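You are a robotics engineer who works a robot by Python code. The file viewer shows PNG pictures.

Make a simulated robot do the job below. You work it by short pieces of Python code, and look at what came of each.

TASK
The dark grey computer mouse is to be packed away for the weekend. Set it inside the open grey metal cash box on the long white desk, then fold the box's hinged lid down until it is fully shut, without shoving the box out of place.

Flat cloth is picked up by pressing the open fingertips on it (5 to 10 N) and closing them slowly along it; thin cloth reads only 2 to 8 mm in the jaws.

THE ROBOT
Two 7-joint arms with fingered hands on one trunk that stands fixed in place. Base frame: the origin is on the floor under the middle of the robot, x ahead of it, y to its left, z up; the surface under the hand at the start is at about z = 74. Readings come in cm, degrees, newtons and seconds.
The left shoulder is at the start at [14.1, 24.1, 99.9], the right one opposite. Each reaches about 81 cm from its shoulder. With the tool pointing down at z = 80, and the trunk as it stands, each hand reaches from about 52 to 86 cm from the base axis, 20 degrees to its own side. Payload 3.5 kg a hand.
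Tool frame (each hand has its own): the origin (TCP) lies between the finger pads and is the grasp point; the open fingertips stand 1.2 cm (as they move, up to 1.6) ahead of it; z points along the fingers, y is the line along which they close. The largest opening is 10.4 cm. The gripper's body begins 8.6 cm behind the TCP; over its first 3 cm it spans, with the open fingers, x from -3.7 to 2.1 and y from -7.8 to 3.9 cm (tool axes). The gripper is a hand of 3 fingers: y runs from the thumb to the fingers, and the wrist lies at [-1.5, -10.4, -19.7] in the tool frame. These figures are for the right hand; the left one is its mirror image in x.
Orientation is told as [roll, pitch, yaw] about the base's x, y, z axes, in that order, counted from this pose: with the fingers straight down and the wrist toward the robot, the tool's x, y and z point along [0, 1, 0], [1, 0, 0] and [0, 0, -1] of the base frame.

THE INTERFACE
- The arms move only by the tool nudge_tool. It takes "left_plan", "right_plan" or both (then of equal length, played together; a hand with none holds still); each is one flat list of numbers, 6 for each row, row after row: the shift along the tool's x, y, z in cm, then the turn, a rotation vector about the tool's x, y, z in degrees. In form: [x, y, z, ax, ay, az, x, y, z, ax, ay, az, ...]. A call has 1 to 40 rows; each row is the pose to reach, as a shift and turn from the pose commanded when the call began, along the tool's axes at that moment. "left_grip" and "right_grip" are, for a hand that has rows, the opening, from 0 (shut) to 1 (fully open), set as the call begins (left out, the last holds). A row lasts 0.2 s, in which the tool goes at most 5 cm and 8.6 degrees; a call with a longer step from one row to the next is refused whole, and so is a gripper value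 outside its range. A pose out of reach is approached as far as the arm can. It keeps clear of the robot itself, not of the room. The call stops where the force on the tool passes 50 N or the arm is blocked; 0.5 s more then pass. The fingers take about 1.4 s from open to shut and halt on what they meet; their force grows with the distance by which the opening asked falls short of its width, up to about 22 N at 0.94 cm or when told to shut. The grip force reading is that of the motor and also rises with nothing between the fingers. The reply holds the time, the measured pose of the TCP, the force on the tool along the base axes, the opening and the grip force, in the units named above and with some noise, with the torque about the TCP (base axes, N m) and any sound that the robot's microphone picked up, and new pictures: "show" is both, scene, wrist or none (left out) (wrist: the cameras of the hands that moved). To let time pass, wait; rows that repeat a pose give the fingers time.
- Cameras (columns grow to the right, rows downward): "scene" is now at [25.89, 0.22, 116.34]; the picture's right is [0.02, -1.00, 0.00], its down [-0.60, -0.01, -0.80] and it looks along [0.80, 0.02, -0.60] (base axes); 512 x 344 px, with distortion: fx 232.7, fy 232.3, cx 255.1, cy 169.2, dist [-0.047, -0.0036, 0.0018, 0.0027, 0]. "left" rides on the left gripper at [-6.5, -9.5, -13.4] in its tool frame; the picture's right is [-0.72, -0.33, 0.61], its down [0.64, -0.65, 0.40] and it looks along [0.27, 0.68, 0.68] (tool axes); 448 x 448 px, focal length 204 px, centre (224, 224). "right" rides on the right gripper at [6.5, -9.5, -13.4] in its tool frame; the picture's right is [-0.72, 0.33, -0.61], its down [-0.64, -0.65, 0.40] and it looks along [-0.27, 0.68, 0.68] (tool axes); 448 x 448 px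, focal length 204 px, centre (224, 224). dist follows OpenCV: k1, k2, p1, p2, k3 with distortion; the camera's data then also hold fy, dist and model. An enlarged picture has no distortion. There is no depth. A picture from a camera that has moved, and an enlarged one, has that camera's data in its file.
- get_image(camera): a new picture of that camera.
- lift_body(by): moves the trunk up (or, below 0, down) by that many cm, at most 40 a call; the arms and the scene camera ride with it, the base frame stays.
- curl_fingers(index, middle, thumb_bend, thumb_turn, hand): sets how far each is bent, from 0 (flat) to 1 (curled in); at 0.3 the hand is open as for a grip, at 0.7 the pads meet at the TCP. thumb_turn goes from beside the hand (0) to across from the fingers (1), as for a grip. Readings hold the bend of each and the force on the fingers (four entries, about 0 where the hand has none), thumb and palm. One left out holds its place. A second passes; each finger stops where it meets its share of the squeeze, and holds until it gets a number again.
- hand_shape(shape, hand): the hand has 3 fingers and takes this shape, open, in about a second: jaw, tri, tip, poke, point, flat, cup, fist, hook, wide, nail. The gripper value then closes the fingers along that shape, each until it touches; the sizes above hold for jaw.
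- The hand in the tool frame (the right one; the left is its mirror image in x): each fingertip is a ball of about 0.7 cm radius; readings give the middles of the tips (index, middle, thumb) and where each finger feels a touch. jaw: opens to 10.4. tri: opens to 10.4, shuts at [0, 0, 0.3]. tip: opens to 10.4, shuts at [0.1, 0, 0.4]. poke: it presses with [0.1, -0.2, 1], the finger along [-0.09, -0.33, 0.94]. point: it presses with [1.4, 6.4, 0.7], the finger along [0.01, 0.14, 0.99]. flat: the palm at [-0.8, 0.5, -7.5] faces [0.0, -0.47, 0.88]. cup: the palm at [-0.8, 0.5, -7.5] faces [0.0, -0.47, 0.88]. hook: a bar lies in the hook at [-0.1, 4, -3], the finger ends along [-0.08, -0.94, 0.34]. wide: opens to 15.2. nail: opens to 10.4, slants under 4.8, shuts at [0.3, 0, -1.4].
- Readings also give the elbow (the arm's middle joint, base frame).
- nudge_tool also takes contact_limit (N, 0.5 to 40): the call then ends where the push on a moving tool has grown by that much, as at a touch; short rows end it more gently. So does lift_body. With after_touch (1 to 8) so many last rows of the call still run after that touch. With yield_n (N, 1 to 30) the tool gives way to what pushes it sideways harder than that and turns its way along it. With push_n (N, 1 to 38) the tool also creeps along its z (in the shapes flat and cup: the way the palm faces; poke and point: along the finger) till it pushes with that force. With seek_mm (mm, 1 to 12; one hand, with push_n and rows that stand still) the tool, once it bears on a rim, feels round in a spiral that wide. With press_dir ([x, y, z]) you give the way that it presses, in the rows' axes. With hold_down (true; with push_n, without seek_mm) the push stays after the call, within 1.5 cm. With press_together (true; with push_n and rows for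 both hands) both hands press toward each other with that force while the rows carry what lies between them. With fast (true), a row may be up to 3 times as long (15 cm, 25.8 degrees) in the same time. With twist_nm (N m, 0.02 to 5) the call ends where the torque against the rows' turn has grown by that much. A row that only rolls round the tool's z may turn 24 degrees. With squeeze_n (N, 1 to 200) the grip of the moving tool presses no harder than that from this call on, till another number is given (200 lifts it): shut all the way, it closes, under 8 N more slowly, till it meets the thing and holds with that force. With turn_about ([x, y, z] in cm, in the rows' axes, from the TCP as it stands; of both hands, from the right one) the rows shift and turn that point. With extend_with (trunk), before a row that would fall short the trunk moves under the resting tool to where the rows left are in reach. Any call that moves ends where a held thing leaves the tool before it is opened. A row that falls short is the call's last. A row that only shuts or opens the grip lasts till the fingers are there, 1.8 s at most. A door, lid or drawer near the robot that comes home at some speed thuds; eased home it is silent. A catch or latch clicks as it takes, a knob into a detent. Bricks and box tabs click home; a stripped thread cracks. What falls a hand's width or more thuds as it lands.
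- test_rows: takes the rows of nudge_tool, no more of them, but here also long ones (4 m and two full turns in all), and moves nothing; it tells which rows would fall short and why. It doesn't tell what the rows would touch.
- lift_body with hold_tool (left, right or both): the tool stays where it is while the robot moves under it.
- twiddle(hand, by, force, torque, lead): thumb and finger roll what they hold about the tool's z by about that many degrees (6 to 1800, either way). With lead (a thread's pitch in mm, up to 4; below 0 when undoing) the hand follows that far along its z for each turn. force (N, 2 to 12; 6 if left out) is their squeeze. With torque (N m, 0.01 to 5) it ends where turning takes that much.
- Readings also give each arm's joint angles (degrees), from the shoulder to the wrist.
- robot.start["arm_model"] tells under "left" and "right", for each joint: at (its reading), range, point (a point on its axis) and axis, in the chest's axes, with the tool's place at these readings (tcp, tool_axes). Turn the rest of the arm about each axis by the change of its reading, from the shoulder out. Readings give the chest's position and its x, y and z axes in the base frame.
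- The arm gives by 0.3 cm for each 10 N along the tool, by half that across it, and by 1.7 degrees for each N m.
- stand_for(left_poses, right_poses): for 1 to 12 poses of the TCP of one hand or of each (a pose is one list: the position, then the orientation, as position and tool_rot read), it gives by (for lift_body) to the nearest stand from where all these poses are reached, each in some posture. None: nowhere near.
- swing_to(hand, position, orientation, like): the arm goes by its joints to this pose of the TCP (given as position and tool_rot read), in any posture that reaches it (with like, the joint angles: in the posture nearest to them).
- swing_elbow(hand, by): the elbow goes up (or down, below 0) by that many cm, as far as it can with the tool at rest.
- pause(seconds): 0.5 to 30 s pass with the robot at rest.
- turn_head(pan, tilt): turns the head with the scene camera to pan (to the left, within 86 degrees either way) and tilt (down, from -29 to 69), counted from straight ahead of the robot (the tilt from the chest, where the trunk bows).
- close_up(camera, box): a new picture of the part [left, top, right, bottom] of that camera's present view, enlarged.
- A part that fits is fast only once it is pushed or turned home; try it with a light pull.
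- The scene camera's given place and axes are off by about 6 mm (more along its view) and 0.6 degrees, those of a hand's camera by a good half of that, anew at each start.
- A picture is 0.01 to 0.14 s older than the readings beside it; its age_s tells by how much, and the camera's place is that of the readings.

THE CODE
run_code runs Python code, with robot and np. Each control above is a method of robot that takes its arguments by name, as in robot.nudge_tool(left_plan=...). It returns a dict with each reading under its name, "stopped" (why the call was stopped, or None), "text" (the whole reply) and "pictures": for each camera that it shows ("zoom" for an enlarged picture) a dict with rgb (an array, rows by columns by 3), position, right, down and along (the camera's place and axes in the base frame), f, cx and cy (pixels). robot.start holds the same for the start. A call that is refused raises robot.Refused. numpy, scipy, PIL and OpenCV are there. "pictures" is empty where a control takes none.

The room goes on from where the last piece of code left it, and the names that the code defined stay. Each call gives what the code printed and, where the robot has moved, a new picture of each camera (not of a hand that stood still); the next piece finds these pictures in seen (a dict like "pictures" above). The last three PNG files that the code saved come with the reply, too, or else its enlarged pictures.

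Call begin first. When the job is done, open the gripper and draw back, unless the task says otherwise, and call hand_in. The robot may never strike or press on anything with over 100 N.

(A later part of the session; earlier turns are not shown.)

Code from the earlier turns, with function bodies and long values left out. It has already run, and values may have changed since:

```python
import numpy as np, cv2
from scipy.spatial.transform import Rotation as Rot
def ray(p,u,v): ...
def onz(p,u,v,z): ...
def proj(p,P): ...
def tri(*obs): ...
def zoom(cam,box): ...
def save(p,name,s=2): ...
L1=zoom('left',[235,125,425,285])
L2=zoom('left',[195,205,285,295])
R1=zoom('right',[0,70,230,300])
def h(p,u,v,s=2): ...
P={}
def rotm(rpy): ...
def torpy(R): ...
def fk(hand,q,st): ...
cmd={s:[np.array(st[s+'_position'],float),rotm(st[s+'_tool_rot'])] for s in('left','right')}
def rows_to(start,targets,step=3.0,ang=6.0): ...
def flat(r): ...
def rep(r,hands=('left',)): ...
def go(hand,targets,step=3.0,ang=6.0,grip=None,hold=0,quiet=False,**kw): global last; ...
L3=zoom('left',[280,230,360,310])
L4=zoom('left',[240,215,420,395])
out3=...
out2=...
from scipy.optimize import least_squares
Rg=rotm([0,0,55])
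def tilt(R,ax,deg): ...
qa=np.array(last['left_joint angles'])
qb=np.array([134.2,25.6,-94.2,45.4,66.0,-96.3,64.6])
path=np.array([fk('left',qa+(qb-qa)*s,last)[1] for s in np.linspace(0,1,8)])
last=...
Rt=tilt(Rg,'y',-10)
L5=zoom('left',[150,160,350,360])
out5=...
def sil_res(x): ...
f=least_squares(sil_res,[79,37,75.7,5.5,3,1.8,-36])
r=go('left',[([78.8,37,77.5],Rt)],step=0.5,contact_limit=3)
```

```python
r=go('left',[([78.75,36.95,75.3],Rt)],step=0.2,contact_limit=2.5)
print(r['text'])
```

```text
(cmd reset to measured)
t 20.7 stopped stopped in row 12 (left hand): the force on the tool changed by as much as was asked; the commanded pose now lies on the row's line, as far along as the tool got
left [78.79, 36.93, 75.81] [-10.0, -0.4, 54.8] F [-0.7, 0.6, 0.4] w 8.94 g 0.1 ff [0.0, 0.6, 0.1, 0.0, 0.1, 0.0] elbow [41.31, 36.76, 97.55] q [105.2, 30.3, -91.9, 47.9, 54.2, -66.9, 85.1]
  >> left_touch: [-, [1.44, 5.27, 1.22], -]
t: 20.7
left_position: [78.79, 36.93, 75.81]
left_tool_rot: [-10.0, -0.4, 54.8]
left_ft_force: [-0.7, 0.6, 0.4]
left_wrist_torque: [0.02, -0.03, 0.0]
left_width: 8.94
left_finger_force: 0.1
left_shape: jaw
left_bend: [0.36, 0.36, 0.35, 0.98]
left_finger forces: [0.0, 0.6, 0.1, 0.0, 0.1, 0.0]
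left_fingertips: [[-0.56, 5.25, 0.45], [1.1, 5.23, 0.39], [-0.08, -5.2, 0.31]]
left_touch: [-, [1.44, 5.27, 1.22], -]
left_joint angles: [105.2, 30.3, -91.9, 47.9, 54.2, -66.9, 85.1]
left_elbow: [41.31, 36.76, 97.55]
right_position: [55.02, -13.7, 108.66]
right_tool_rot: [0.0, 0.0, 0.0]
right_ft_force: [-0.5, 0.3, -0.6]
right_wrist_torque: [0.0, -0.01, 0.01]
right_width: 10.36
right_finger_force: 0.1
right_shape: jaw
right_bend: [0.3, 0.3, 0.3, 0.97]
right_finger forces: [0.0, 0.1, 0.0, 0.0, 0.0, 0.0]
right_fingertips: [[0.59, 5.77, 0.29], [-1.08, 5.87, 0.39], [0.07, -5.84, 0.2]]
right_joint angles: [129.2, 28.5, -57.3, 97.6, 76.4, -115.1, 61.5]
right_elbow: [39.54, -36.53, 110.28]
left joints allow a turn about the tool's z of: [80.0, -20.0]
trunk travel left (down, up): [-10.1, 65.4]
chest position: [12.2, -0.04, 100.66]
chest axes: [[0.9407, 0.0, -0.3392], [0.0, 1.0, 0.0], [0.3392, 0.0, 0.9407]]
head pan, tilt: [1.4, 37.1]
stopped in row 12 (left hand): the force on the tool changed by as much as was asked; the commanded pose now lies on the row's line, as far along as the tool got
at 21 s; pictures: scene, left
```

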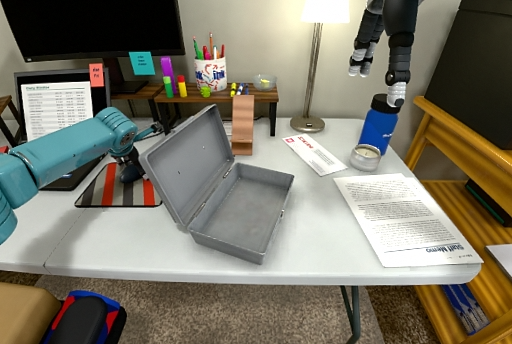

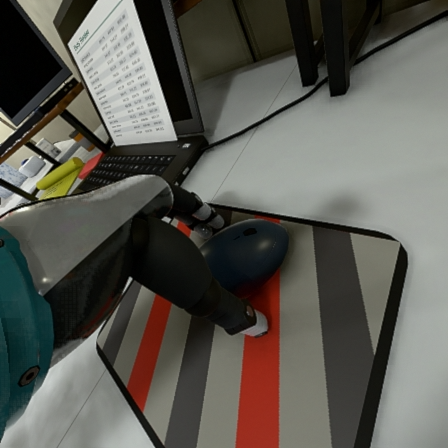

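```python
r=go('left',[([78.78,36.93,76.1],Rt)],hold=1)
r=go('left',[([78.78,36.93,76.1],Rt)],grip=0.0,squeeze_n=10,hold=8)
print(r['left_fingertips'],r['left_bend'])
L6=zoom('left',[150,160,350,360]);save(L6,'L6.png')
```

```text
t 21.4 stopped None
left [78.75, 36.95, 76.03] [-9.9, 0.4, 54.9] F [0.0, 0.2, -0.2] w 8.94 g 0.1 ff [0.0, 0.0, 0.1, 0.1, 0.0, 0.0] elbow [41.56, 36.66, 97.53] q [105.5, 30.4, -91.5, 47.7, 55.0, -67.5, 84.3]
t 24.8 stopped None
left [78.75, 36.96, 76.06] [-9.9, 0.4, 54.9] F [-0.5, 0.1, 0.7] w 5.45 g 9.7 ff [4.9, 4.2, 0.0, 0.1, 9.0, 0.0] elbow [41.56, 36.66, 97.53] q [105.5, 30.4, -91.5, 47.7, 55.0, -67.5, 84.2]
  >> left_touch: [[-0.58, 2.96, 0.46], [1.07, 2.93, 0.48], [-0.07, -3.02, 0.46]]
[[-0.57, 3.41, 0.36], [1.15, 3.32, 0.39], [-0.04, -3.57, 0.24]] [0.49, 0.49, 0.49, 1.0]
at 25 s; pictures: scene, left, L6.png
```

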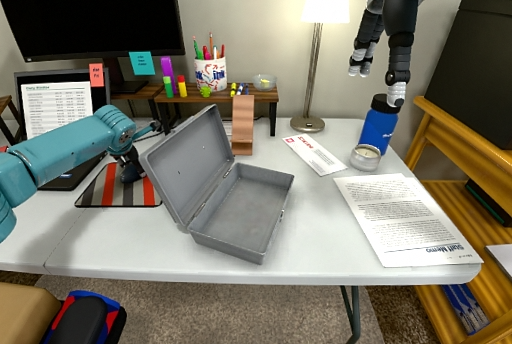

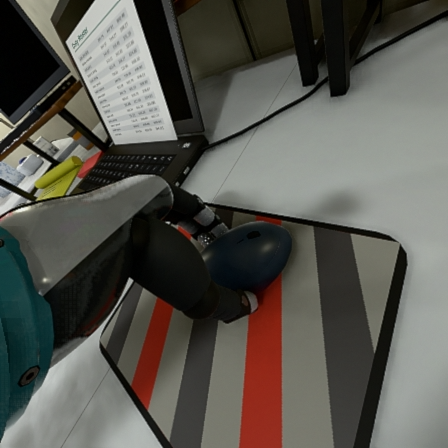

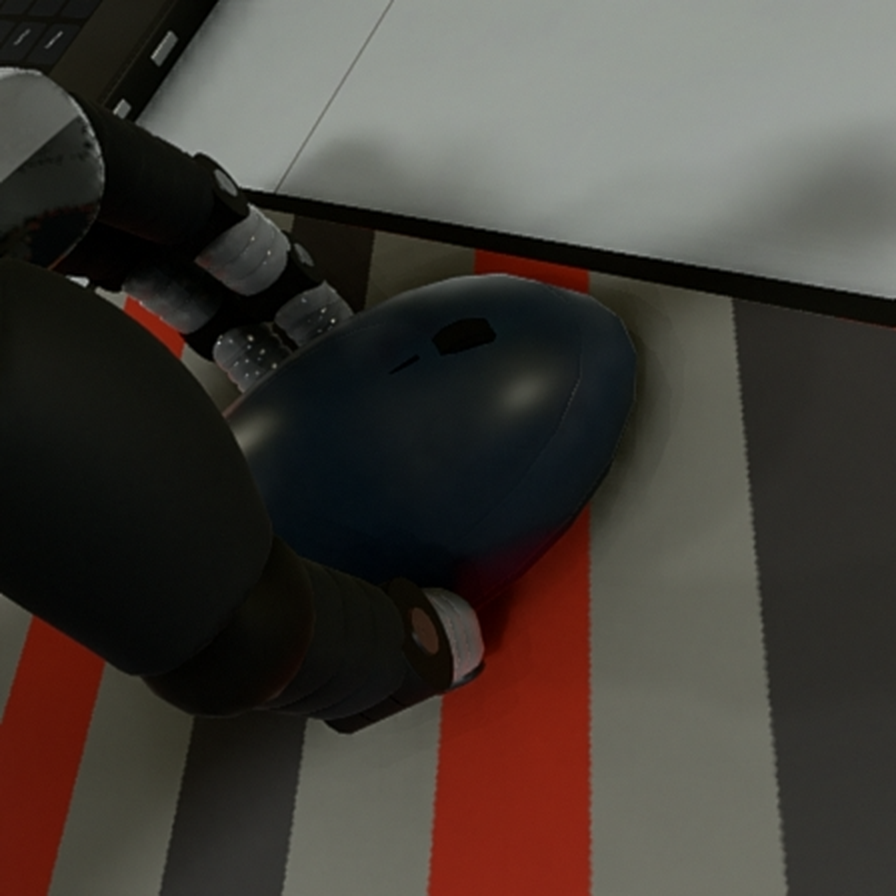

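```python
r=go('left',[([78.5,36.9,79.0],Rt)],step=0.6,hold=3)
L7=zoom('left',[150,160,350,360]);save(L7,'L7.png')
def Ry(yaw): return tilt(rotm([0,0,yaw]),'y',-10)
for yaw in (-20,0,20):
    tg=[([76,36.5,90],Rt),([70,33,103],Ry(45)),([66,16,104],Ry((45+yaw)/2)),([63.5,2,101],Ry(yaw)),([63.5,2,76],Ry(yaw))]
    rows=rows_to(cmd['left'],tg,step=4,ang=8)
    print(yaw,len(rows),np.array([63.5,2,76])+Ry(yaw)@np.array([1.5,-10.4,-19.7]),robot.test_rows(left_plan=flat(rows))['text'])
```

```text
t 26.5 stopped None
left [78.41, 37.01, 78.98] [-9.9, 0.4, 54.9] F [0.2, 0.0, -0.5] w 5.46 g 10.3 ff [4.6, 3.9, 0.0, 0.0, 8.8, 0.0] elbow [41.75, 37.3, 99.17] q [108.1, 31.7, -90.2, 50.0, 55.3, -70.9, 83.1]
  >> left_touch: [[-0.61, 2.86, 0.41], [1.12, 2.87, 0.5], [-0.09, -3.14, 0.44]]
-20 24 [55.4  10.16 95.14] every row is in reach
left fingertips at the last pose, as now bent (base frame): [[66.6, 0.2, 75.9], [67.1, 1.8, 75.6], [60.1, 3.1, 75.9]]
0 23 [53.1   6.9  95.14] every row is in reach
left fingertips at the last pose, as now bent (base frame): [[67.0, 1.3, 75.9], [67.0, 3.0, 75.6], [60.0, 1.8, 75.9]]
20 23 [52.05  3.05 95.14] every row is in reach
left fingertips at the last pose, as now bent (base frame): [[67.0, 2.5, 75.8], [66.4, 4.1, 75.5], [60.3, 0.6, 75.9]]
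at 27 s; pictures: scene, left, L7.png
```

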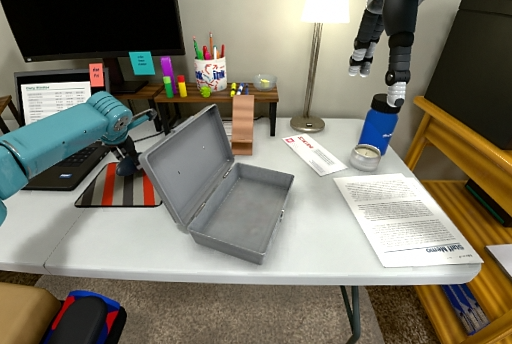

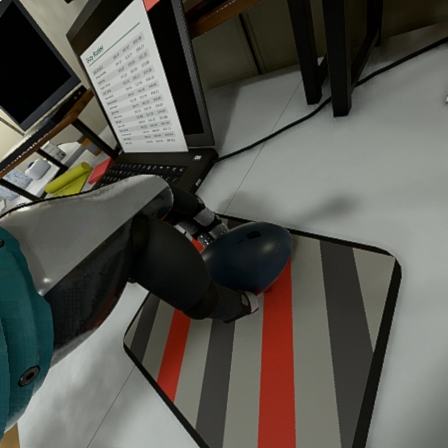

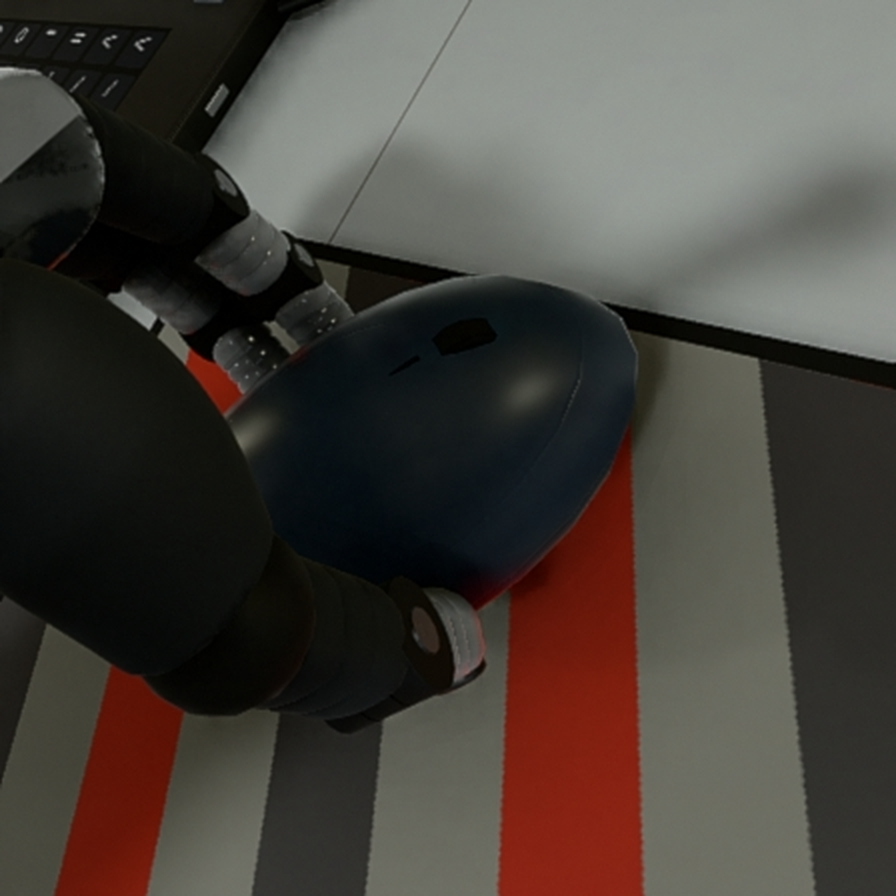

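```python
tg=[([58,-25,107],rotm([0,0,30]))]
print(robot.test_rows(right_plan=flat(rows_to(cmd['right'],tg)))['text'])
r=go('right',tg,step=2.5,ang=5)
r=go('left',[([76,36.5,90],Rt),([70,33,103],Ry(45))],step=2,ang=4)
```

```text
every row is in reach
right fingertips at the last pose, as now bent (base frame): [[62.7, -21.6, 106.6], [63.7, -23.0, 106.5], [52.9, -28.0, 106.7]]
t 28.2 stopped None
right [58.11, -25.05, 106.94] [0.2, -0.1, 30.2] F [0.2, 0.7, -0.2] w 10.36 g 0.1 ff [0.0, 0.0, 0.0, 0.1, 0.0, 0.0] elbow [35.16, -44.93, 106.98] q [122.2, 47.7, -54.4, 90.0, 90.1, -98.7, 14.3]
  >> left_touch: [[-0.67, 2.88, 0.56], [1.1, 2.9, 0.52], [-0.17, -3.13, 0.56]]
t 32.0 stopped None
left [69.91, 33.19, 103.29] [-10.4, 0.3, 45.0] F [-0.4, -0.3, 1.6] w 5.43 g 10.1 ff [4.9, 3.7, 0.0, 0.0, 8.8, 0.1] elbow [37.07, 41.32, 109.95] q [128.9, 39.7, -79.9, 71.1, 63.4, -97.1, 72.7]
  >> left_touch: [[-0.49, 2.86, 0.51], [1.07, 2.91, 0.5], [0.0, -3.1, 0.45]]
at 32 s; pictures: scene, right, left
```

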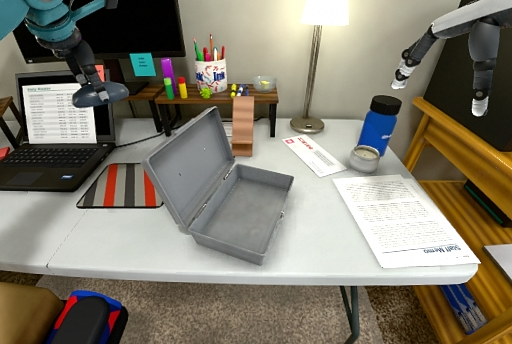

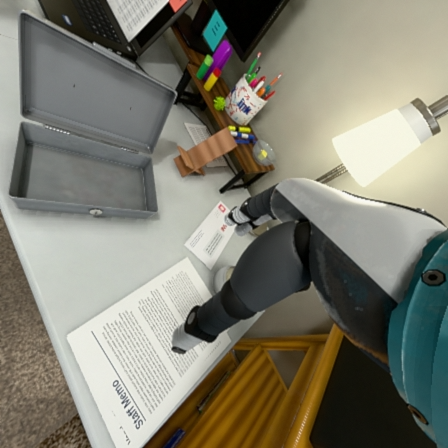

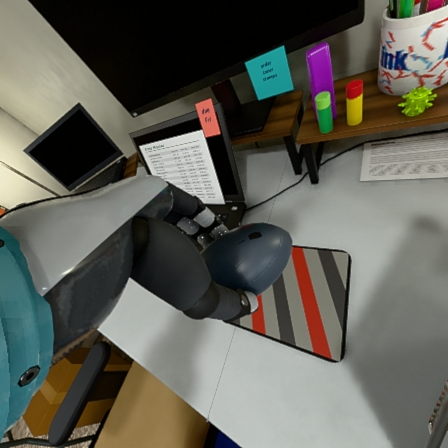

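```python
R2=zoom('right',[0,5,215,220]);save(R2,'R2.png')
r=go('left',[([66,16,104],Ry(35)),([64,3,103],Ry(25)),([64,2.7,92],Ry(25))],step=2,ang=4)
print(fk('left',r['left_joint angles'],r)[0])
```

```text
t 37.0 stopped None
left [64.15, 2.86, 92.12] [-10.2, 0.3, 25.2] F [0.5, 0.2, -1.1] w 5.38 g 10.1 ff [4.8, 3.9, 0.0, 0.0, 8.6, 0.0] elbow [42.77, 28.81, 107.38] q [121.1, 14.5, -86.0, 88.4, 63.6, -93.8, 100.0]
  >> left_touch: [[-0.48, 2.88, 0.6], [1.0, 2.91, 0.59], [-0.14, -3.13, 0.54]]
[[ 13.68  17.41 101.05]
 [ 13.68  24.11 101.05]
 [ 22.25  26.38 102.87]
 [ 42.9   28.89 107.46]
 [ 47.89  21.15 109.14]
 [ 52.74   3.   111.53]
 [ 56.04   3.7  107.18]]
at 37 s; pictures: scene, left, R2.png
```

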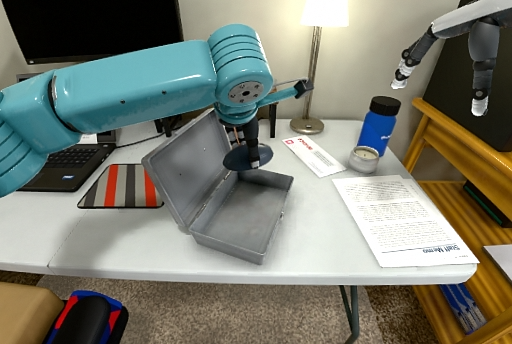

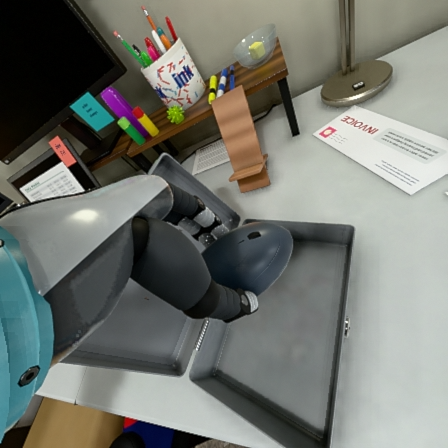

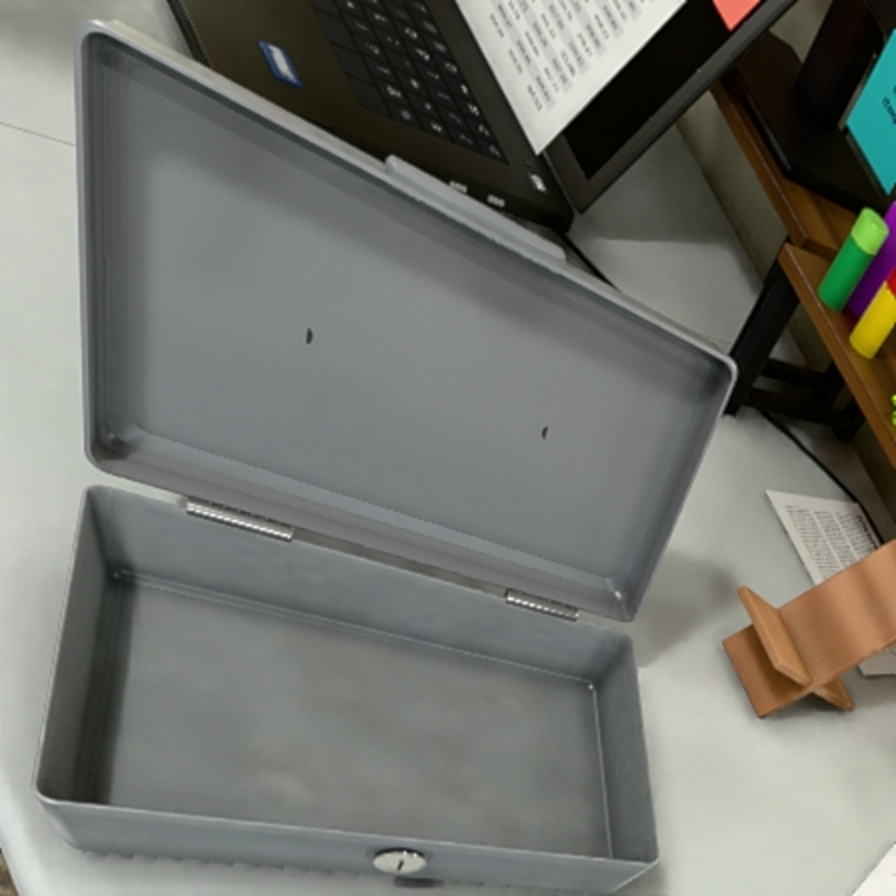

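```python
r=go('left',[([62,3.3,90],Ry(30)),([62,3.3,84],Ry(30))],step=1,ang=3,contact_limit=4)
pts_,_,_=fk('left',r['left_joint angles'],r);print(pts_)
if not r['stopped']:
    r=go('left',[([62,3.3,79],Ry(30))],step=0.5,contact_limit=3)
    print(fk('left',r['left_joint angles'],r)[0])
r2=robot.get_image(camera='right')['pictures']['right'];save(r2,'r2.png')
```

```text
t 40.9 stopped None
left [62.08, 3.26, 84.04] [-10.2, 0.3, 30.3] F [0.0, -0.3, -1.6] w 5.37 g 10.2 ff [4.7, 3.8, 0.0, 0.0, 8.5, 0.0] elbow [43.36, 29.4, 103.36] q [114.1, 15.6, -91.3, 96.7, 57.1, -94.4, 113.5]
  >> left_touch: [[-0.45, 2.96, 0.6], [1.02, 2.91, 0.65], [-0.14, -3.13, 0.52]]
[[ 13.64  17.37 100.82]
 [ 13.64  24.07 100.82]
 [ 22.32  26.5  101.57]
 [ 43.35  29.42 103.33]
 [ 47.58  21.07 103.48]
 [ 50.53   2.36 103.31]
 [ 53.76   3.34  98.97]]
t 43.5 stopped None
left [62.0, 3.34, 79.05] [-10.2, 0.3, 30.3] F [-0.3, -0.2, -0.8] w 5.37 g 10.1 ff [4.6, 3.8, 0.1, 0.1, 8.4, 0.0] elbow [43.35, 29.28, 100.87] q [109.8, 15.6, -95.4, 96.9, 52.5, -90.9, 116.6]
  >> left_touch: [[-0.49, 2.88, 0.62], [0.97, 2.87, 0.66], [-0.15, -3.03, 0.53]]
[[ 13.65  17.37 100.78]
 [ 13.65  24.07 100.78]
 [ 22.37  26.5  100.88]
 [ 43.47  29.43 100.84]
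 [ 47.66  21.1  100.01]
 [ 50.52   2.46  98.27]
 [ 53.75   3.45  93.93]]
at 43 s; pictures: scene, left, r2.png
```

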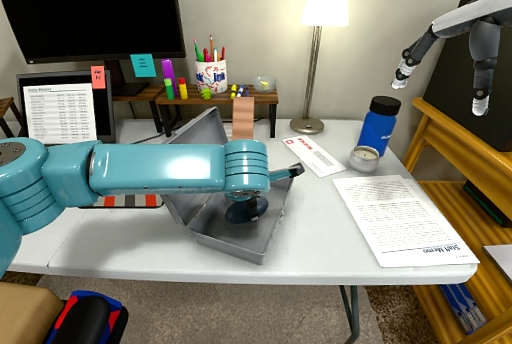

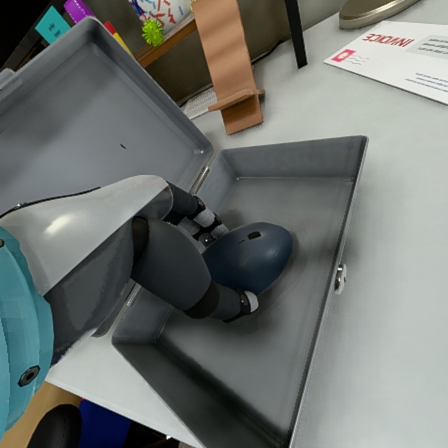

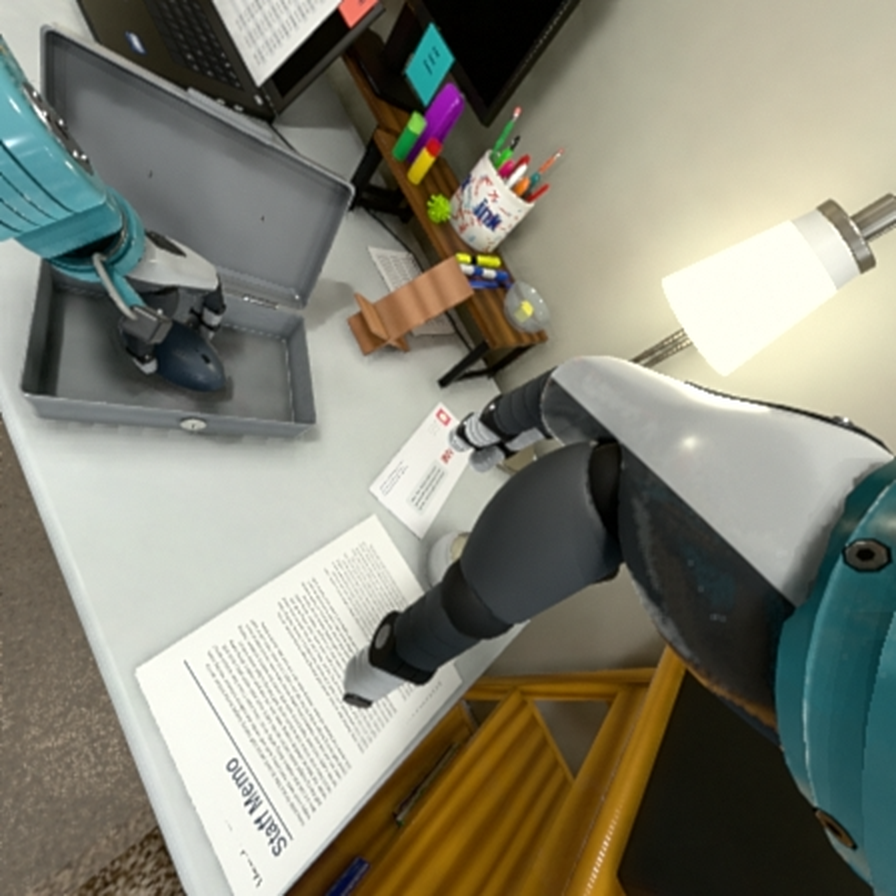

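```python
r=go('left',[([62,3.3,77.2],Ry(30))],step=0.4,contact_limit=3)
if not r['stopped']:
    r=go('left',[([62,3.3,75.2],Ry(30))],step=0.15,contact_limit=2.5)
r=robot.pause(seconds=0.6);rep(r)
```

```text
t 44.8 stopped None
left [62.14, 3.34, 77.35] [-10.2, 0.3, 30.4] F [0.9, -0.7, -0.8] w 5.4 g 10.2 ff [4.7, 3.9, 0.0, 0.1, 8.6, 0.0] elbow [43.63, 29.49, 99.8] q [107.9, 15.2, -96.4, 96.1, 50.6, -89.8, 117.2]
  >> left_touch: [[-0.58, 2.94, 0.62], [1.13, 2.82, 0.56], [-0.02, -3.09, 0.55]]
(cmd reset to measured)
t 47.4 stopped stopped in row 11 (left hand): the force on the tool changed by as much as was asked; the commanded pose now lies on the row's line, as far along as the tool got
left [62.25, 3.27, 76.22] [-10.3, 0.4, 30.4] F [-0.6, 1.0, 0.8] w 5.4 g 9.9 ff [4.7, 4.0, 0.0, 0.1, 9.1, 0.1] elbow [43.24, 29.5, 99.71] q [107.3, 15.2, -98.0, 95.9, 50.0, -88.4, 118.2]
  >> left_touch: [[-0.55, 2.89, 0.48], [1.15, 2.86, 0.46], [0.05, -3.16, 0.49]]
t 48.0 stopped None
left [62.25, 3.26, 76.22] [-10.3, 0.4, 30.4] F [-0.2, -0.5, 0.4] w 5.4 g 10.0 ff [4.6, 4.0, 0.0, 0.0, 9.0, 0.1] elbow [43.24, 29.5, 99.71] q [107.3, 15.2, -98.0, 95.9, 50.0, -88.4, 118.2]
  >> left_touch: [[-0.48, 2.87, 0.46], [1.14, 2.89, 0.51], [-0.01, -3.14, 0.48]]
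at 48 s; pictures: scene, left
```

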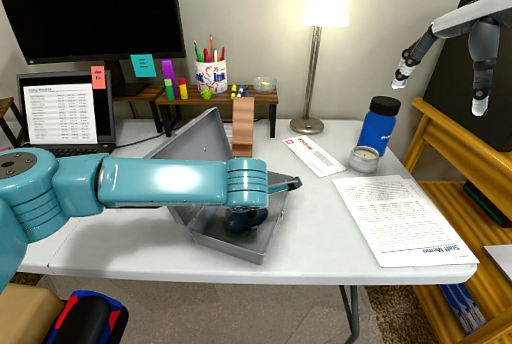

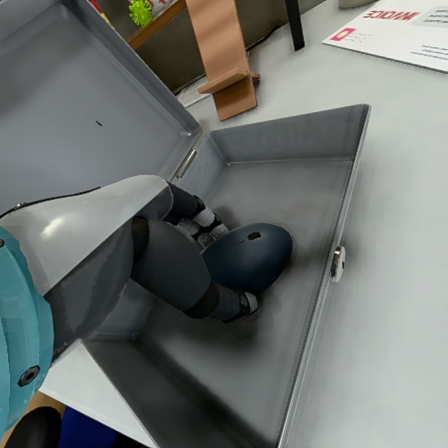

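```python
p,R=cmd['left']
r=go('left',[(p,R)],grip=0.75,hold=5)
r=go('left',[(p+[0,0,6],R)],step=0.6,contact_limit=4)
if not r['stopped']:
    r=go('left',[([62,3.3,95],Ry(30)),([61,6,104],rotm([0,0,15]))],step=2,ang=4)
```

```text
t 50.4 stopped None
left [62.26, 3.26, 76.2] [-10.2, 0.3, 30.4] F [0.3, -0.3, 0.2] w 7.81 g 0.0 ff [0.1, 0.0, 0.1, 0.0, 0.0, 0.1] elbow [43.24, 29.5, 99.71] q [107.3, 15.1, -98.0, 95.9, 49.9, -88.4, 118.3]
t 53.4 stopped None
left [61.97, 3.29, 82.2] [-10.2, 0.3, 30.4] F [0.2, -0.4, -0.4] w 7.81 g 0.0 ff [0.0, 0.0, 0.1, 0.0, 0.1, 0.0] elbow [43.48, 29.71, 102.36] q [112.1, 15.6, -92.6, 97.0, 55.1, -93.4, 114.6]
t 56.1 stopped None
left [60.94, 6.07, 103.91] [0.1, -0.1, 14.8] F [0.3, 0.1, -1.1] w 7.81 g 0.0 ff [0.0, 0.1, 0.0, 0.0, 0.0, 0.1] elbow [40.64, 29.2, 113.84] q [134.3, 14.9, -80.0, 82.8, 74.8, -103.8, 77.6]
at 56 s; pictures: scene, left
```

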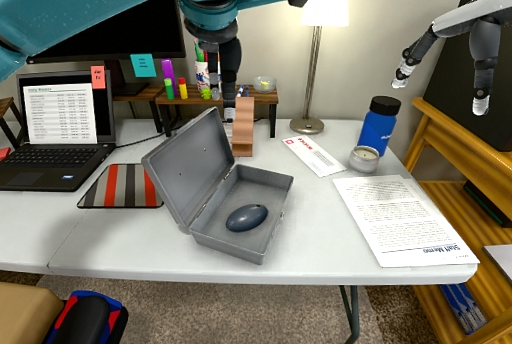

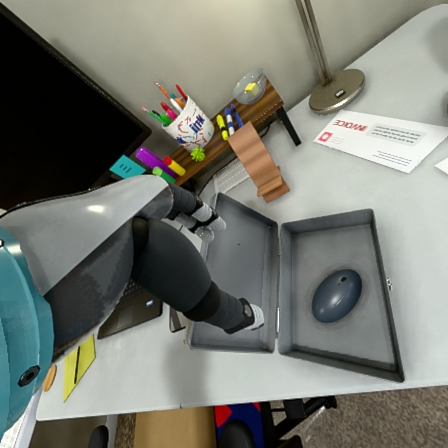

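```python
L8=zoom('left',[175,175,415,415]);save(L8,'L8.png')
tg=[([60,20,106],rotm([0,0,0])),([62,38,102],rotm([0,0,-25]))]
print(robot.test_rows(left_plan=flat(rows_to(cmd['left'],tg)))['text'])
r=go('left',tg,step=2.5,ang=5)
```

```text
every row is in reach
left fingertips at the last pose, as now bent (base frame): [[65.9, 35.5, 101.6], [66.6, 37.0, 101.6], [57.7, 40.0, 101.8]]
t 59.4 stopped None
left [61.94, 38.03, 101.99] [-0.1, -0.2, -25.2] F [0.5, 0.2, 0.4] w 7.81 g 0.1 ff [0.1, 0.1, 0.0, 0.0, 0.0, 0.1] elbow [30.39, 48.8, 105.97] q [120.9, 59.9, -66.8, 78.2, 92.9, -87.1, -4.7]
at 59 s; pictures: scene, left, L8.png
```

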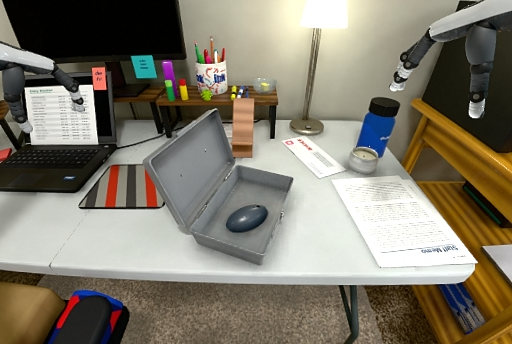

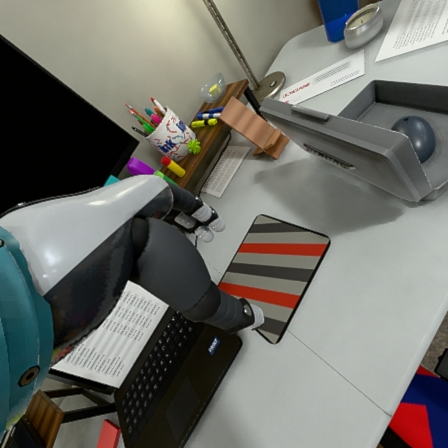

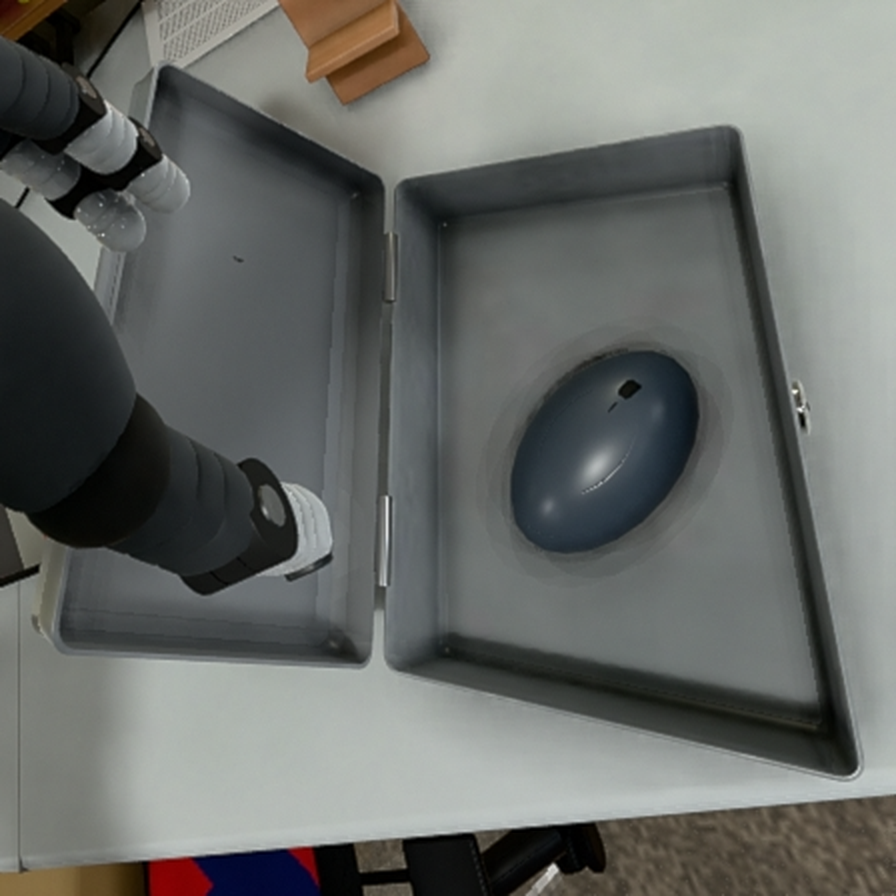

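```python
L9=zoom('left',[250,50,448,248]);save(L9,'L9.png')
pts={
'hinge far a':[h(L1,308,370),h(R1,385,399),h(R2,577,613),h(L8,391,234)],
'hinge far b':[h(L1,327,421),h(R1,308,414),h(R2,507,596),h(L8,390,301)],
'hinge near a':[h(L1,385,568),h(R1,68,467),h(R2,292,534),h(L8,386,496)],
'hinge near b':[h(L1,409,635),h(R2,187,507),h(L8,384,586)],
'rim far-front':[h(L1,593,185),h(R1,599,613),h(R2,659,864),h(L8,738,124)],
'rim near-front':[h(L1,860,570),h(R1,75,884),h(R2,34,797),h(L8,864,782)],
'rim far-hinge':[h(L1,298,332),h(R1,441,390),h(R2,632,634),h(L8,395,180)],
'rim near-hinge':[h(L1,437,700),h(R2,85,484),h(L8,384,670)],
'lid far top':[h(L1,102,207),h(R1,469,94),h(R2,739,366),h(L8,160,62)],
'lid near top':[h(L1,195,615),h(R2,82,22),h(L8,52,652)],
'lid near hinge':[h(L1,420,698),h(R2,88,470),h(L8,370,668)],
'hole far':[h(L1,192,390),h(R1,275,232),h(R2,545,433),h(L8,238,259)],
'hole near':[h(L1,236,548),h(R2,309,335)],
'lip near':[h(L1,138,438),h(R2,390,160)],
'lip far':[h(L1,114,323),h(R2,563,254),h(R1,248,58)],
}
for k,o in pts.items():
    P[k],e=tri(*o);print(k,P[k],e)
```

```text
hinge far a [75.26  8.11 79.07] [0.39, 0.48, 0.2, 0.31]
hinge far b [71.57  9.49 78.87] [0.42, 0.39, 0.25, 0.3]
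hinge near a [61.98 12.74 79.01] [0.33, 0.36, 0.28, 0.33]
hinge near b [58.28 14.16 78.99] [0.35, 0.47, 0.23]
rim far-front [73.11 -8.8  78.39] [0.24, 0.2, 0.16, 0.18]
rim near-front [49.51 -0.49 78.68] [0.49, 0.22, 0.38, 0.18]
rim far-hinge [78.56  6.88 78.69] [0.26, 0.44, 0.16, 0.38]
rim near-hinge [54.98 15.25 78.74] [0.34, 0.51, 0.31]
lid far top [79.82 11.27 95.4 ] [0.08, 0.3, 0.01, 0.23]
lid near top [56.61 19.75 95.37] [0.23, 0.39, 0.21]
lid near hinge [55.23 15.74 79.17] [0.45, 0.55, 0.27]
hole far [73.32 14.01 86.76] [0.31, 0.35, 0.27, 0.32]
hole near [63.42 17.45 86.88] [0.31, 0.31]
lip near [65.11 17.18 95.91] [0.19, 0.19]
lip far [71.48 14.61 95.94] [0.33, 0.21, 0.31]
at 59 s; pictures: L9.png
```

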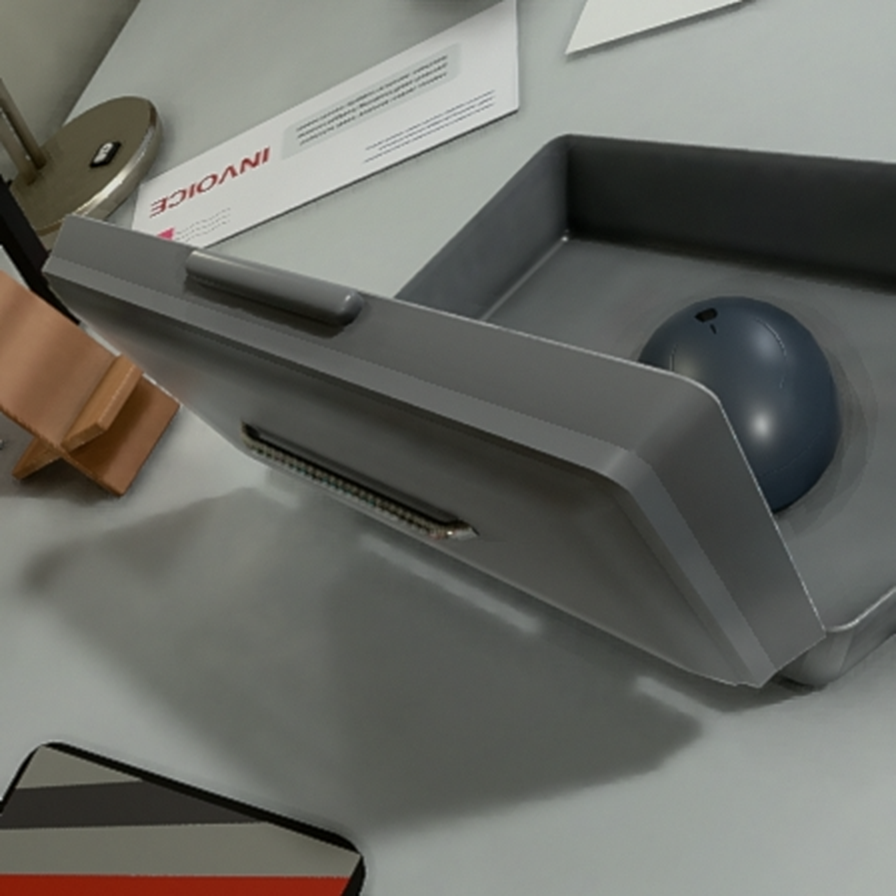

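```python
H=np.array([66.77,11.12,79.0]);A=np.array([0.942,-0.336,0]);A/=np.linalg.norm(A);F=np.array([A[1],-A[0],0]);Z=np.array([0,0,1.])
def lid(th,r,n,s):
    c,si=np.cos(np.radians(th)),np.sin(np.radians(th))
    return H+r*(c*F+si*Z)+n*(-si*F+c*Z)+s*A
def tolid(X,th):
    c,si=np.cos(np.radians(th)),np.sin(np.radians(th));q=np.array(X)-H
    return np.array([q@(c*F+si*Z),q@(-si*F+c*Z),q@A])
for k in P:
    if k.startswith(('lid','lip','hole')): print(k,tolid(P[k],105.7))
    if k.startswith(('rim','hinge')): print(k,tolid(P[k],0))
for u,v in [(718,400),(642,462),(825,632),(777,668)]:
    o,d=ray(*h(L9,u,v));t=(-12.5-(o-H)@A)/(d@A);print((u,v),tolid(o+t*d,105.7))
for u,v in [(628,482),(760,685)]:
    o,d=ray(*h(L9,u,v));t=(-11.8-(o-H)@A)/(d@A);print((u,v),tolid(o+t*d,105.7))
r=robot.hand_shape(shape='poke',hand='left');print(r['left_fingertips'],r['left_bend'])
r=robot.hand_shape(shape='point',hand='right');print(r['right_fingertips'],r['right_bend']);last=r
```

```text
rim far-front [16.63 -0.61 12.67]
rim far-hinge [ 0.03 -0.31 12.53]
rim near-front [ 16.74  -0.32 -12.35]
rim near-hinge [  0.07  -0.26 -12.49]
lid far top [17.02 -0.08 12.24]
lid near top [ 17.03   0.11 -12.46]
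lid far hinge [ 0.3   0.3  12.65]
hinge far a [-0.02  0.07  9.01]
hinge far b [-0.08 -0.13  5.07]
hinge near a [ 0.09  0.01 -5.05]
hinge near b [-0.01 -0.01 -9.02]
hole far [8.8  2.64 5.2 ]
hole near [ 8.89  2.53 -5.28]
lid near hinge [  0.29   0.41 -12.42]
lip near [17.67  0.38 -3.59]
lip far [17.63  0.1   3.26]
(718, 400) [ 17.28   0.18 -12.5 ]
(642, 462) [ 17.95   1.85 -12.5 ]
(825, 632) [  2.68   0.51 -12.5 ]
(777, 668) [  3.34   2.02 -12.5 ]
(628, 482) [ 16.46   1.92 -11.8 ]
(760, 685) [  1.02   2.31 -11.8 ]
[[-0.2, 0.39, 0.37], [0.97, -0.41, -4.35], [-1.22, 0.11, -3.55]] [0.68, 0.91, 1.0, 0.92]
[[1.39, 6.48, -0.06], [-0.86, -0.71, -5.5], [2.05, 4.16, -2.34]] [0.28, 0.98, 0.13, 0.42]
at 63 s; pictures: scene, right, left
```

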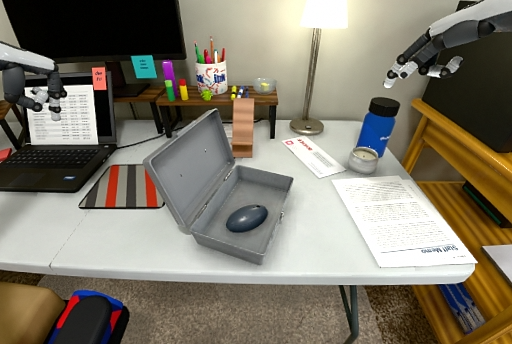

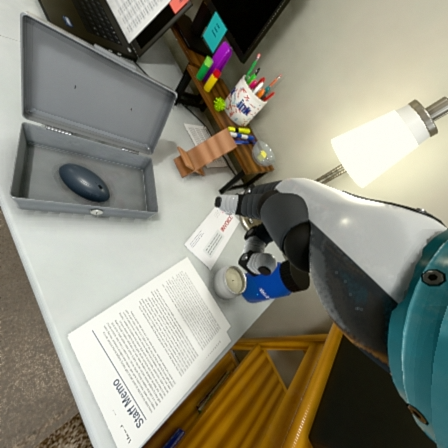

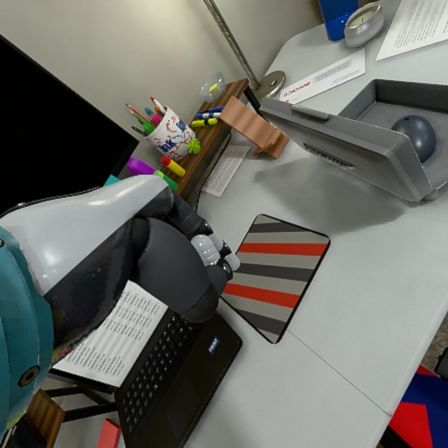

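```python
r=robot.hand_shape(shape='poke',hand='right');print(r['right_fingertips']);last=r
print('lock',tolid(tri(h(R2,400,860),h(L8,802,405),h(R1,395,735))[0],0))
tipR=np.array(r['right_fingertips'][0]);tipL=np.array(r['left_fingertips'][0])
RR=tilt(rotm([0,0,-25]),'y',62);RL=tilt(rotm([0,0,-10]),'y',-48)
print('right finger dir',RR@np.array([-.09,-.33,.94]),'left',RL@np.array([.09,-.33,.94]))
el=np.radians(22);U=-F*np.cos(el)-Z*np.sin(el);W=-F*np.sin(el)+Z*np.cos(el)
def guard(th,d=2.0,s=2.5): return lid(th,17,0,s)-0.85*W+d*U-RR@tipR
def push(th,r_=13.5,s=-2,R=None): 
    R=RL if R is None else R
    return lid(th,r_,3.4,s)-R@tipL
tg=[(guard(70)+6*F+5*Z,RR)]+[(guard(t),RR) for t in (70,55,40,25,10,0)]
rows=rows_to(cmd['right'],tg,step=5,ang=8);print(len(rows),robot.test_rows(right_plan=flat(rows))['text'])
print([ (guard(t)+RR@np.array([-1.5,-10.4,-19.7])).round(1) for t in (70,30,0)])
tg=[(push(120)+5*Z,RL)]+[(push(t),RL) for t in (120,105,90,75,60,45,30,15,0)]
rows=rows_to(cmd['left'],tg,step=5,ang=8);print(len(rows),robot.test_rows(left_plan=flat(rows))['text'])
print([ (push(t)+RL@np.array([1.5,-10.4,-19.7])).round(1) for t in (120,70,30,0)])
```

```text
[[0.22, 0.33, 0.43], [-0.85, -0.29, -4.49], [1.2, 0.23, -3.94]]
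lock [16.96 -2.83  0.12]
right finger dir [ 0.03  0.85 -0.52] left [-0.44 -0.57 -0.7 ]
18 every row is in reach
right fingertips at the last pose, as now bent (base frame): [[63.9, -4.2, 77.6], [61.3, -8.4, 78.9], [62.4, -7.2, 80.5]]
[array([ 50.1,  -6.1, 101.4]), array([ 47.1, -14.4,  93.9]), array([ 46.4, -16.6,  85.4])]
16 every row is in reach
left fingertips at the last pose, as now bent (base frame): [[60.1, -0.9, 82.4], [60.5, 3.6, 84.8], [60.3, 2.1, 85.5]]
[array([ 60.6,  38.5, 101. ]), array([ 56.9,  28. , 104.9]), array([ 54. ,  20. , 100.7]), array([52.8, 16.7, 94.5])]
at 64 s; pictures: scene
```

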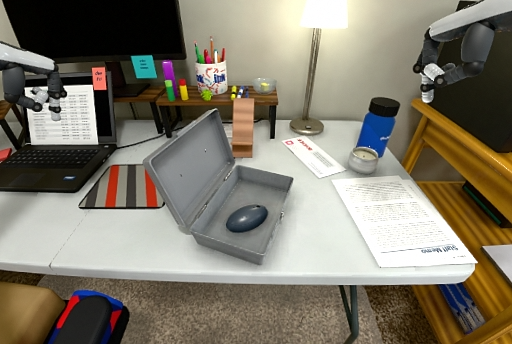

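```python
RR=tilt(rotm([0,0,-25]),'y',71);RL=tilt(rotm([0,0,-3]),'y',-50)
print('right finger dir',RR@np.array([-.09,-.33,.94]))
tgR=[(guard(70)+8*F+6*Z,RR),(guard(70)+2*F,RR)]
rows=rows_to(cmd['right'],tgR+[(guard(t),RR) for t in (70,55,40,25,10,0)],step=5,ang=8);t_=robot.test_rows(right_plan=flat(rows))['text'];print(t_)
if 'every row is in reach' in t_:
    r=go('right',tgR[:1],step=2,ang=4)
    print(fk('right',r['right_joint angles'],r)[0])
    r=go('left',[(push(122)+7*Z,RL),(push(120),RL)],step=2,ang=4)
```

```text
right finger dir [ 0.06  0.92 -0.39]
every row is in reach
right fingertips at the last pose, as now bent (base frame): [[63.8, -4.2, 77.6], [61.2, -8.5, 78.1], [62.2, -7.6, 79.9]]
t 69.0 stopped None
right [64.5, -1.61, 99.57] [71.1, 0.0, -24.9] F [-0.1, 0.0, -0.6] w 0.01 g 0.1 ff [0.1, 0.0, 0.0, 0.1, 0.1, 0.0] elbow [38.42, -37.55, 90.83] q [82.7, 30.8, -52.2, 117.7, 25.4, -66.0, 124.5]
[[ 13.55 -17.31 101.33]
 [ 13.55 -24.01 101.33]
 [ 20.53 -28.65  97.9 ]
 [ 38.62 -37.51  91.  ]
 [ 43.24 -30.43  95.03]
 [ 47.06 -14.54 104.59]
 [ 51.8  -12.16 103.16]]
t 73.0 stopped None
left [68.02, 21.33, 89.06] [-49.8, 0.2, -3.1] F [-0.9, -0.4, -0.3] w 0.0 g 0.1 ff [0.1, 0.0, 0.0, 0.0, 0.0, 0.1] elbow [32.31, 47.03, 96.52] q [90.3, 54.5, -63.2, 83.4, 105.7, -47.0, 30.9]
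at 73 s; pictures: scene, right, left
```

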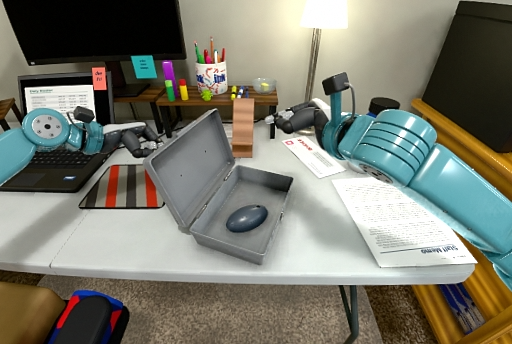

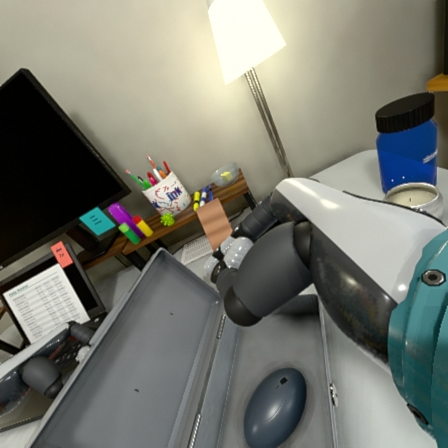

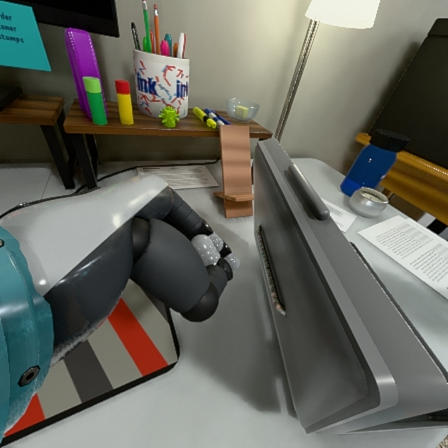

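```python
fd=RR@np.array([-.09,-.33,.94]);fd/=np.linalg.norm(fd)
c=[Rot.from_rotvec(fd*np.radians(s)).as_matrix()@RR for s in(15,-15)]
RR2=max(c,key=lambda R:(R@np.array([-1.5,-10.4,-19.7]))[2]);RR1=RR;RR=RR2
print(torpy(RR),[ (guard(t)+RR@np.array([-1.5,-10.4,-19.7])).round(1) for t in (70,30,0)])
tgR=[(guard(70)+4*F+3*Z,RR),(guard(70),RR)]
rows=rows_to(cmd['right'],tgR+[(guard(t),RR) for t in (55,40,25,10,0)],step=5,ang=8);t_=robot.test_rows(right_plan=flat(rows))['text'];print(t_)
if 'every row is in reach' in t_:
    r=go('right',tgR,step=1.5,ang=3)
    r=robot.swing_elbow(hand='right',by=6);rep(r,('right',));last=r
    print(fk('right',r['right_joint angles'],r)[0])
    rows=rows_to(cmd['right'],[(guard(t),RR) for t in (55,40,25,10,0)],step=5,ang=8);print(robot.test_rows(right_plan=flat(rows))['text'])
```

```text
[ 65.31  12.59 -31.52] [array([ 50.1,  -5.3, 102.5]), array([ 47.1, -13.6,  95. ]), array([ 46.3, -15.8,  86.5])]
every row is in reach
right fingertips at the last pose, as now bent (base frame): [[63.6, -4.1, 77.7], [60.9, -8.4, 78.8], [61.7, -7.5, 79.9]]
t 75.3 stopped None
right [67.17, 6.09, 93.59] [65.3, 12.7, -31.2] F [-0.3, 0.1, -1.0] w 0.01 g 0.1 ff [0.1, 0.0, 0.0, 0.1, 0.0, 0.0] elbow [41.52, -29.0, 90.9] q [84.9, 14.1, -58.6, 101.7, 22.8, -74.6, 132.3]
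t 76.4 stopped None
right [67.05, 6.08, 93.66] [65.5, 12.6, -31.2] F [0.0, 0.6, 0.0] w 0.01 g 0.0 ff [0.0, 0.0, 0.0, 0.0, 0.1, 0.1] elbow [42.54, -31.49, 96.31] q [97.5, 19.5, -74.0, 101.9, 28.9, -68.5, 146.0]
[[ 13.55 -17.32 101.3 ]
 [ 13.55 -24.02 101.3 ]
 [ 21.92 -27.05  99.62]
 [ 42.49 -31.49  96.32]
 [ 46.83 -23.38  98.06]
 [ 50.05  -5.28 102.62]
 [ 54.54  -3.34 100.11]]
every row is in reach
right fingertips at the last pose, as now bent (base frame): [[63.6, -4.1, 77.7], [60.9, -8.4, 78.8], [61.7, -7.5, 79.9]]
at 76 s; pictures: scene, right
```

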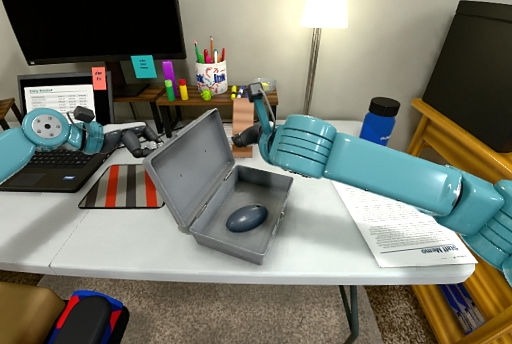

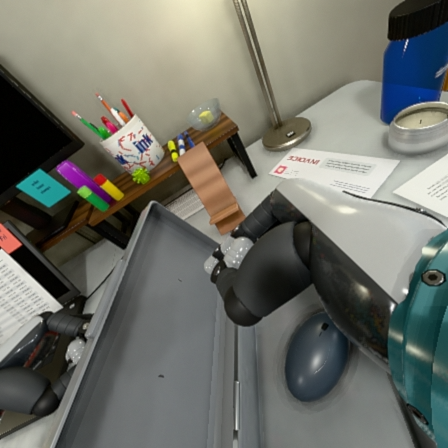

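```python
r=go('left',[(push(t),RL) for t in np.arange(118,93,-2)],step=1,contact_limit=4)
r=robot.pause(seconds=0.5);rep(r,('left','right'))
```

```text
t 79.4 stopped None
left [66.13, 16.26, 92.28] [-49.7, 0.2, -3.1] F [0.2, 0.9, -0.8] w 0.0 g 0.0 ff [0.9, 0.0, 0.0, 0.1, 0.1, 0.0] elbow [33.25, 46.78, 98.16] q [96.4, 53.9, -67.4, 93.0, 97.5, -45.4, 46.8]
  >> left_touch: [[-0.59, 0.18, 0.83], -, -]
t 79.9 stopped None
left [66.16, 16.28, 92.28] [-49.8, 0.2, -3.1] F [0.7, 1.1, 0.5] w 0.0 g 0.0 ff [1.0, 0.0, 0.0, 0.0, 0.0, 0.0] elbow [33.25, 46.78, 98.16] q [96.4, 53.9, -67.4, 92.9, 97.5, -45.4, 46.8]
right [67.04, 6.1, 93.63] [65.5, 12.6, -31.2] F [0.6, 0.3, 0.2] w 0.01 g 0.1 ff [0.0, 0.0, 0.0, 0.0, 0.0, 0.0] elbow [42.54, -31.49, 96.31] q [97.5, 19.4, -73.9, 101.9, 28.8, -68.6, 145.9]
  >> left_touch: [[-0.51, 0.28, 1.04], -, -]
at 80 s; pictures: scene, left
```

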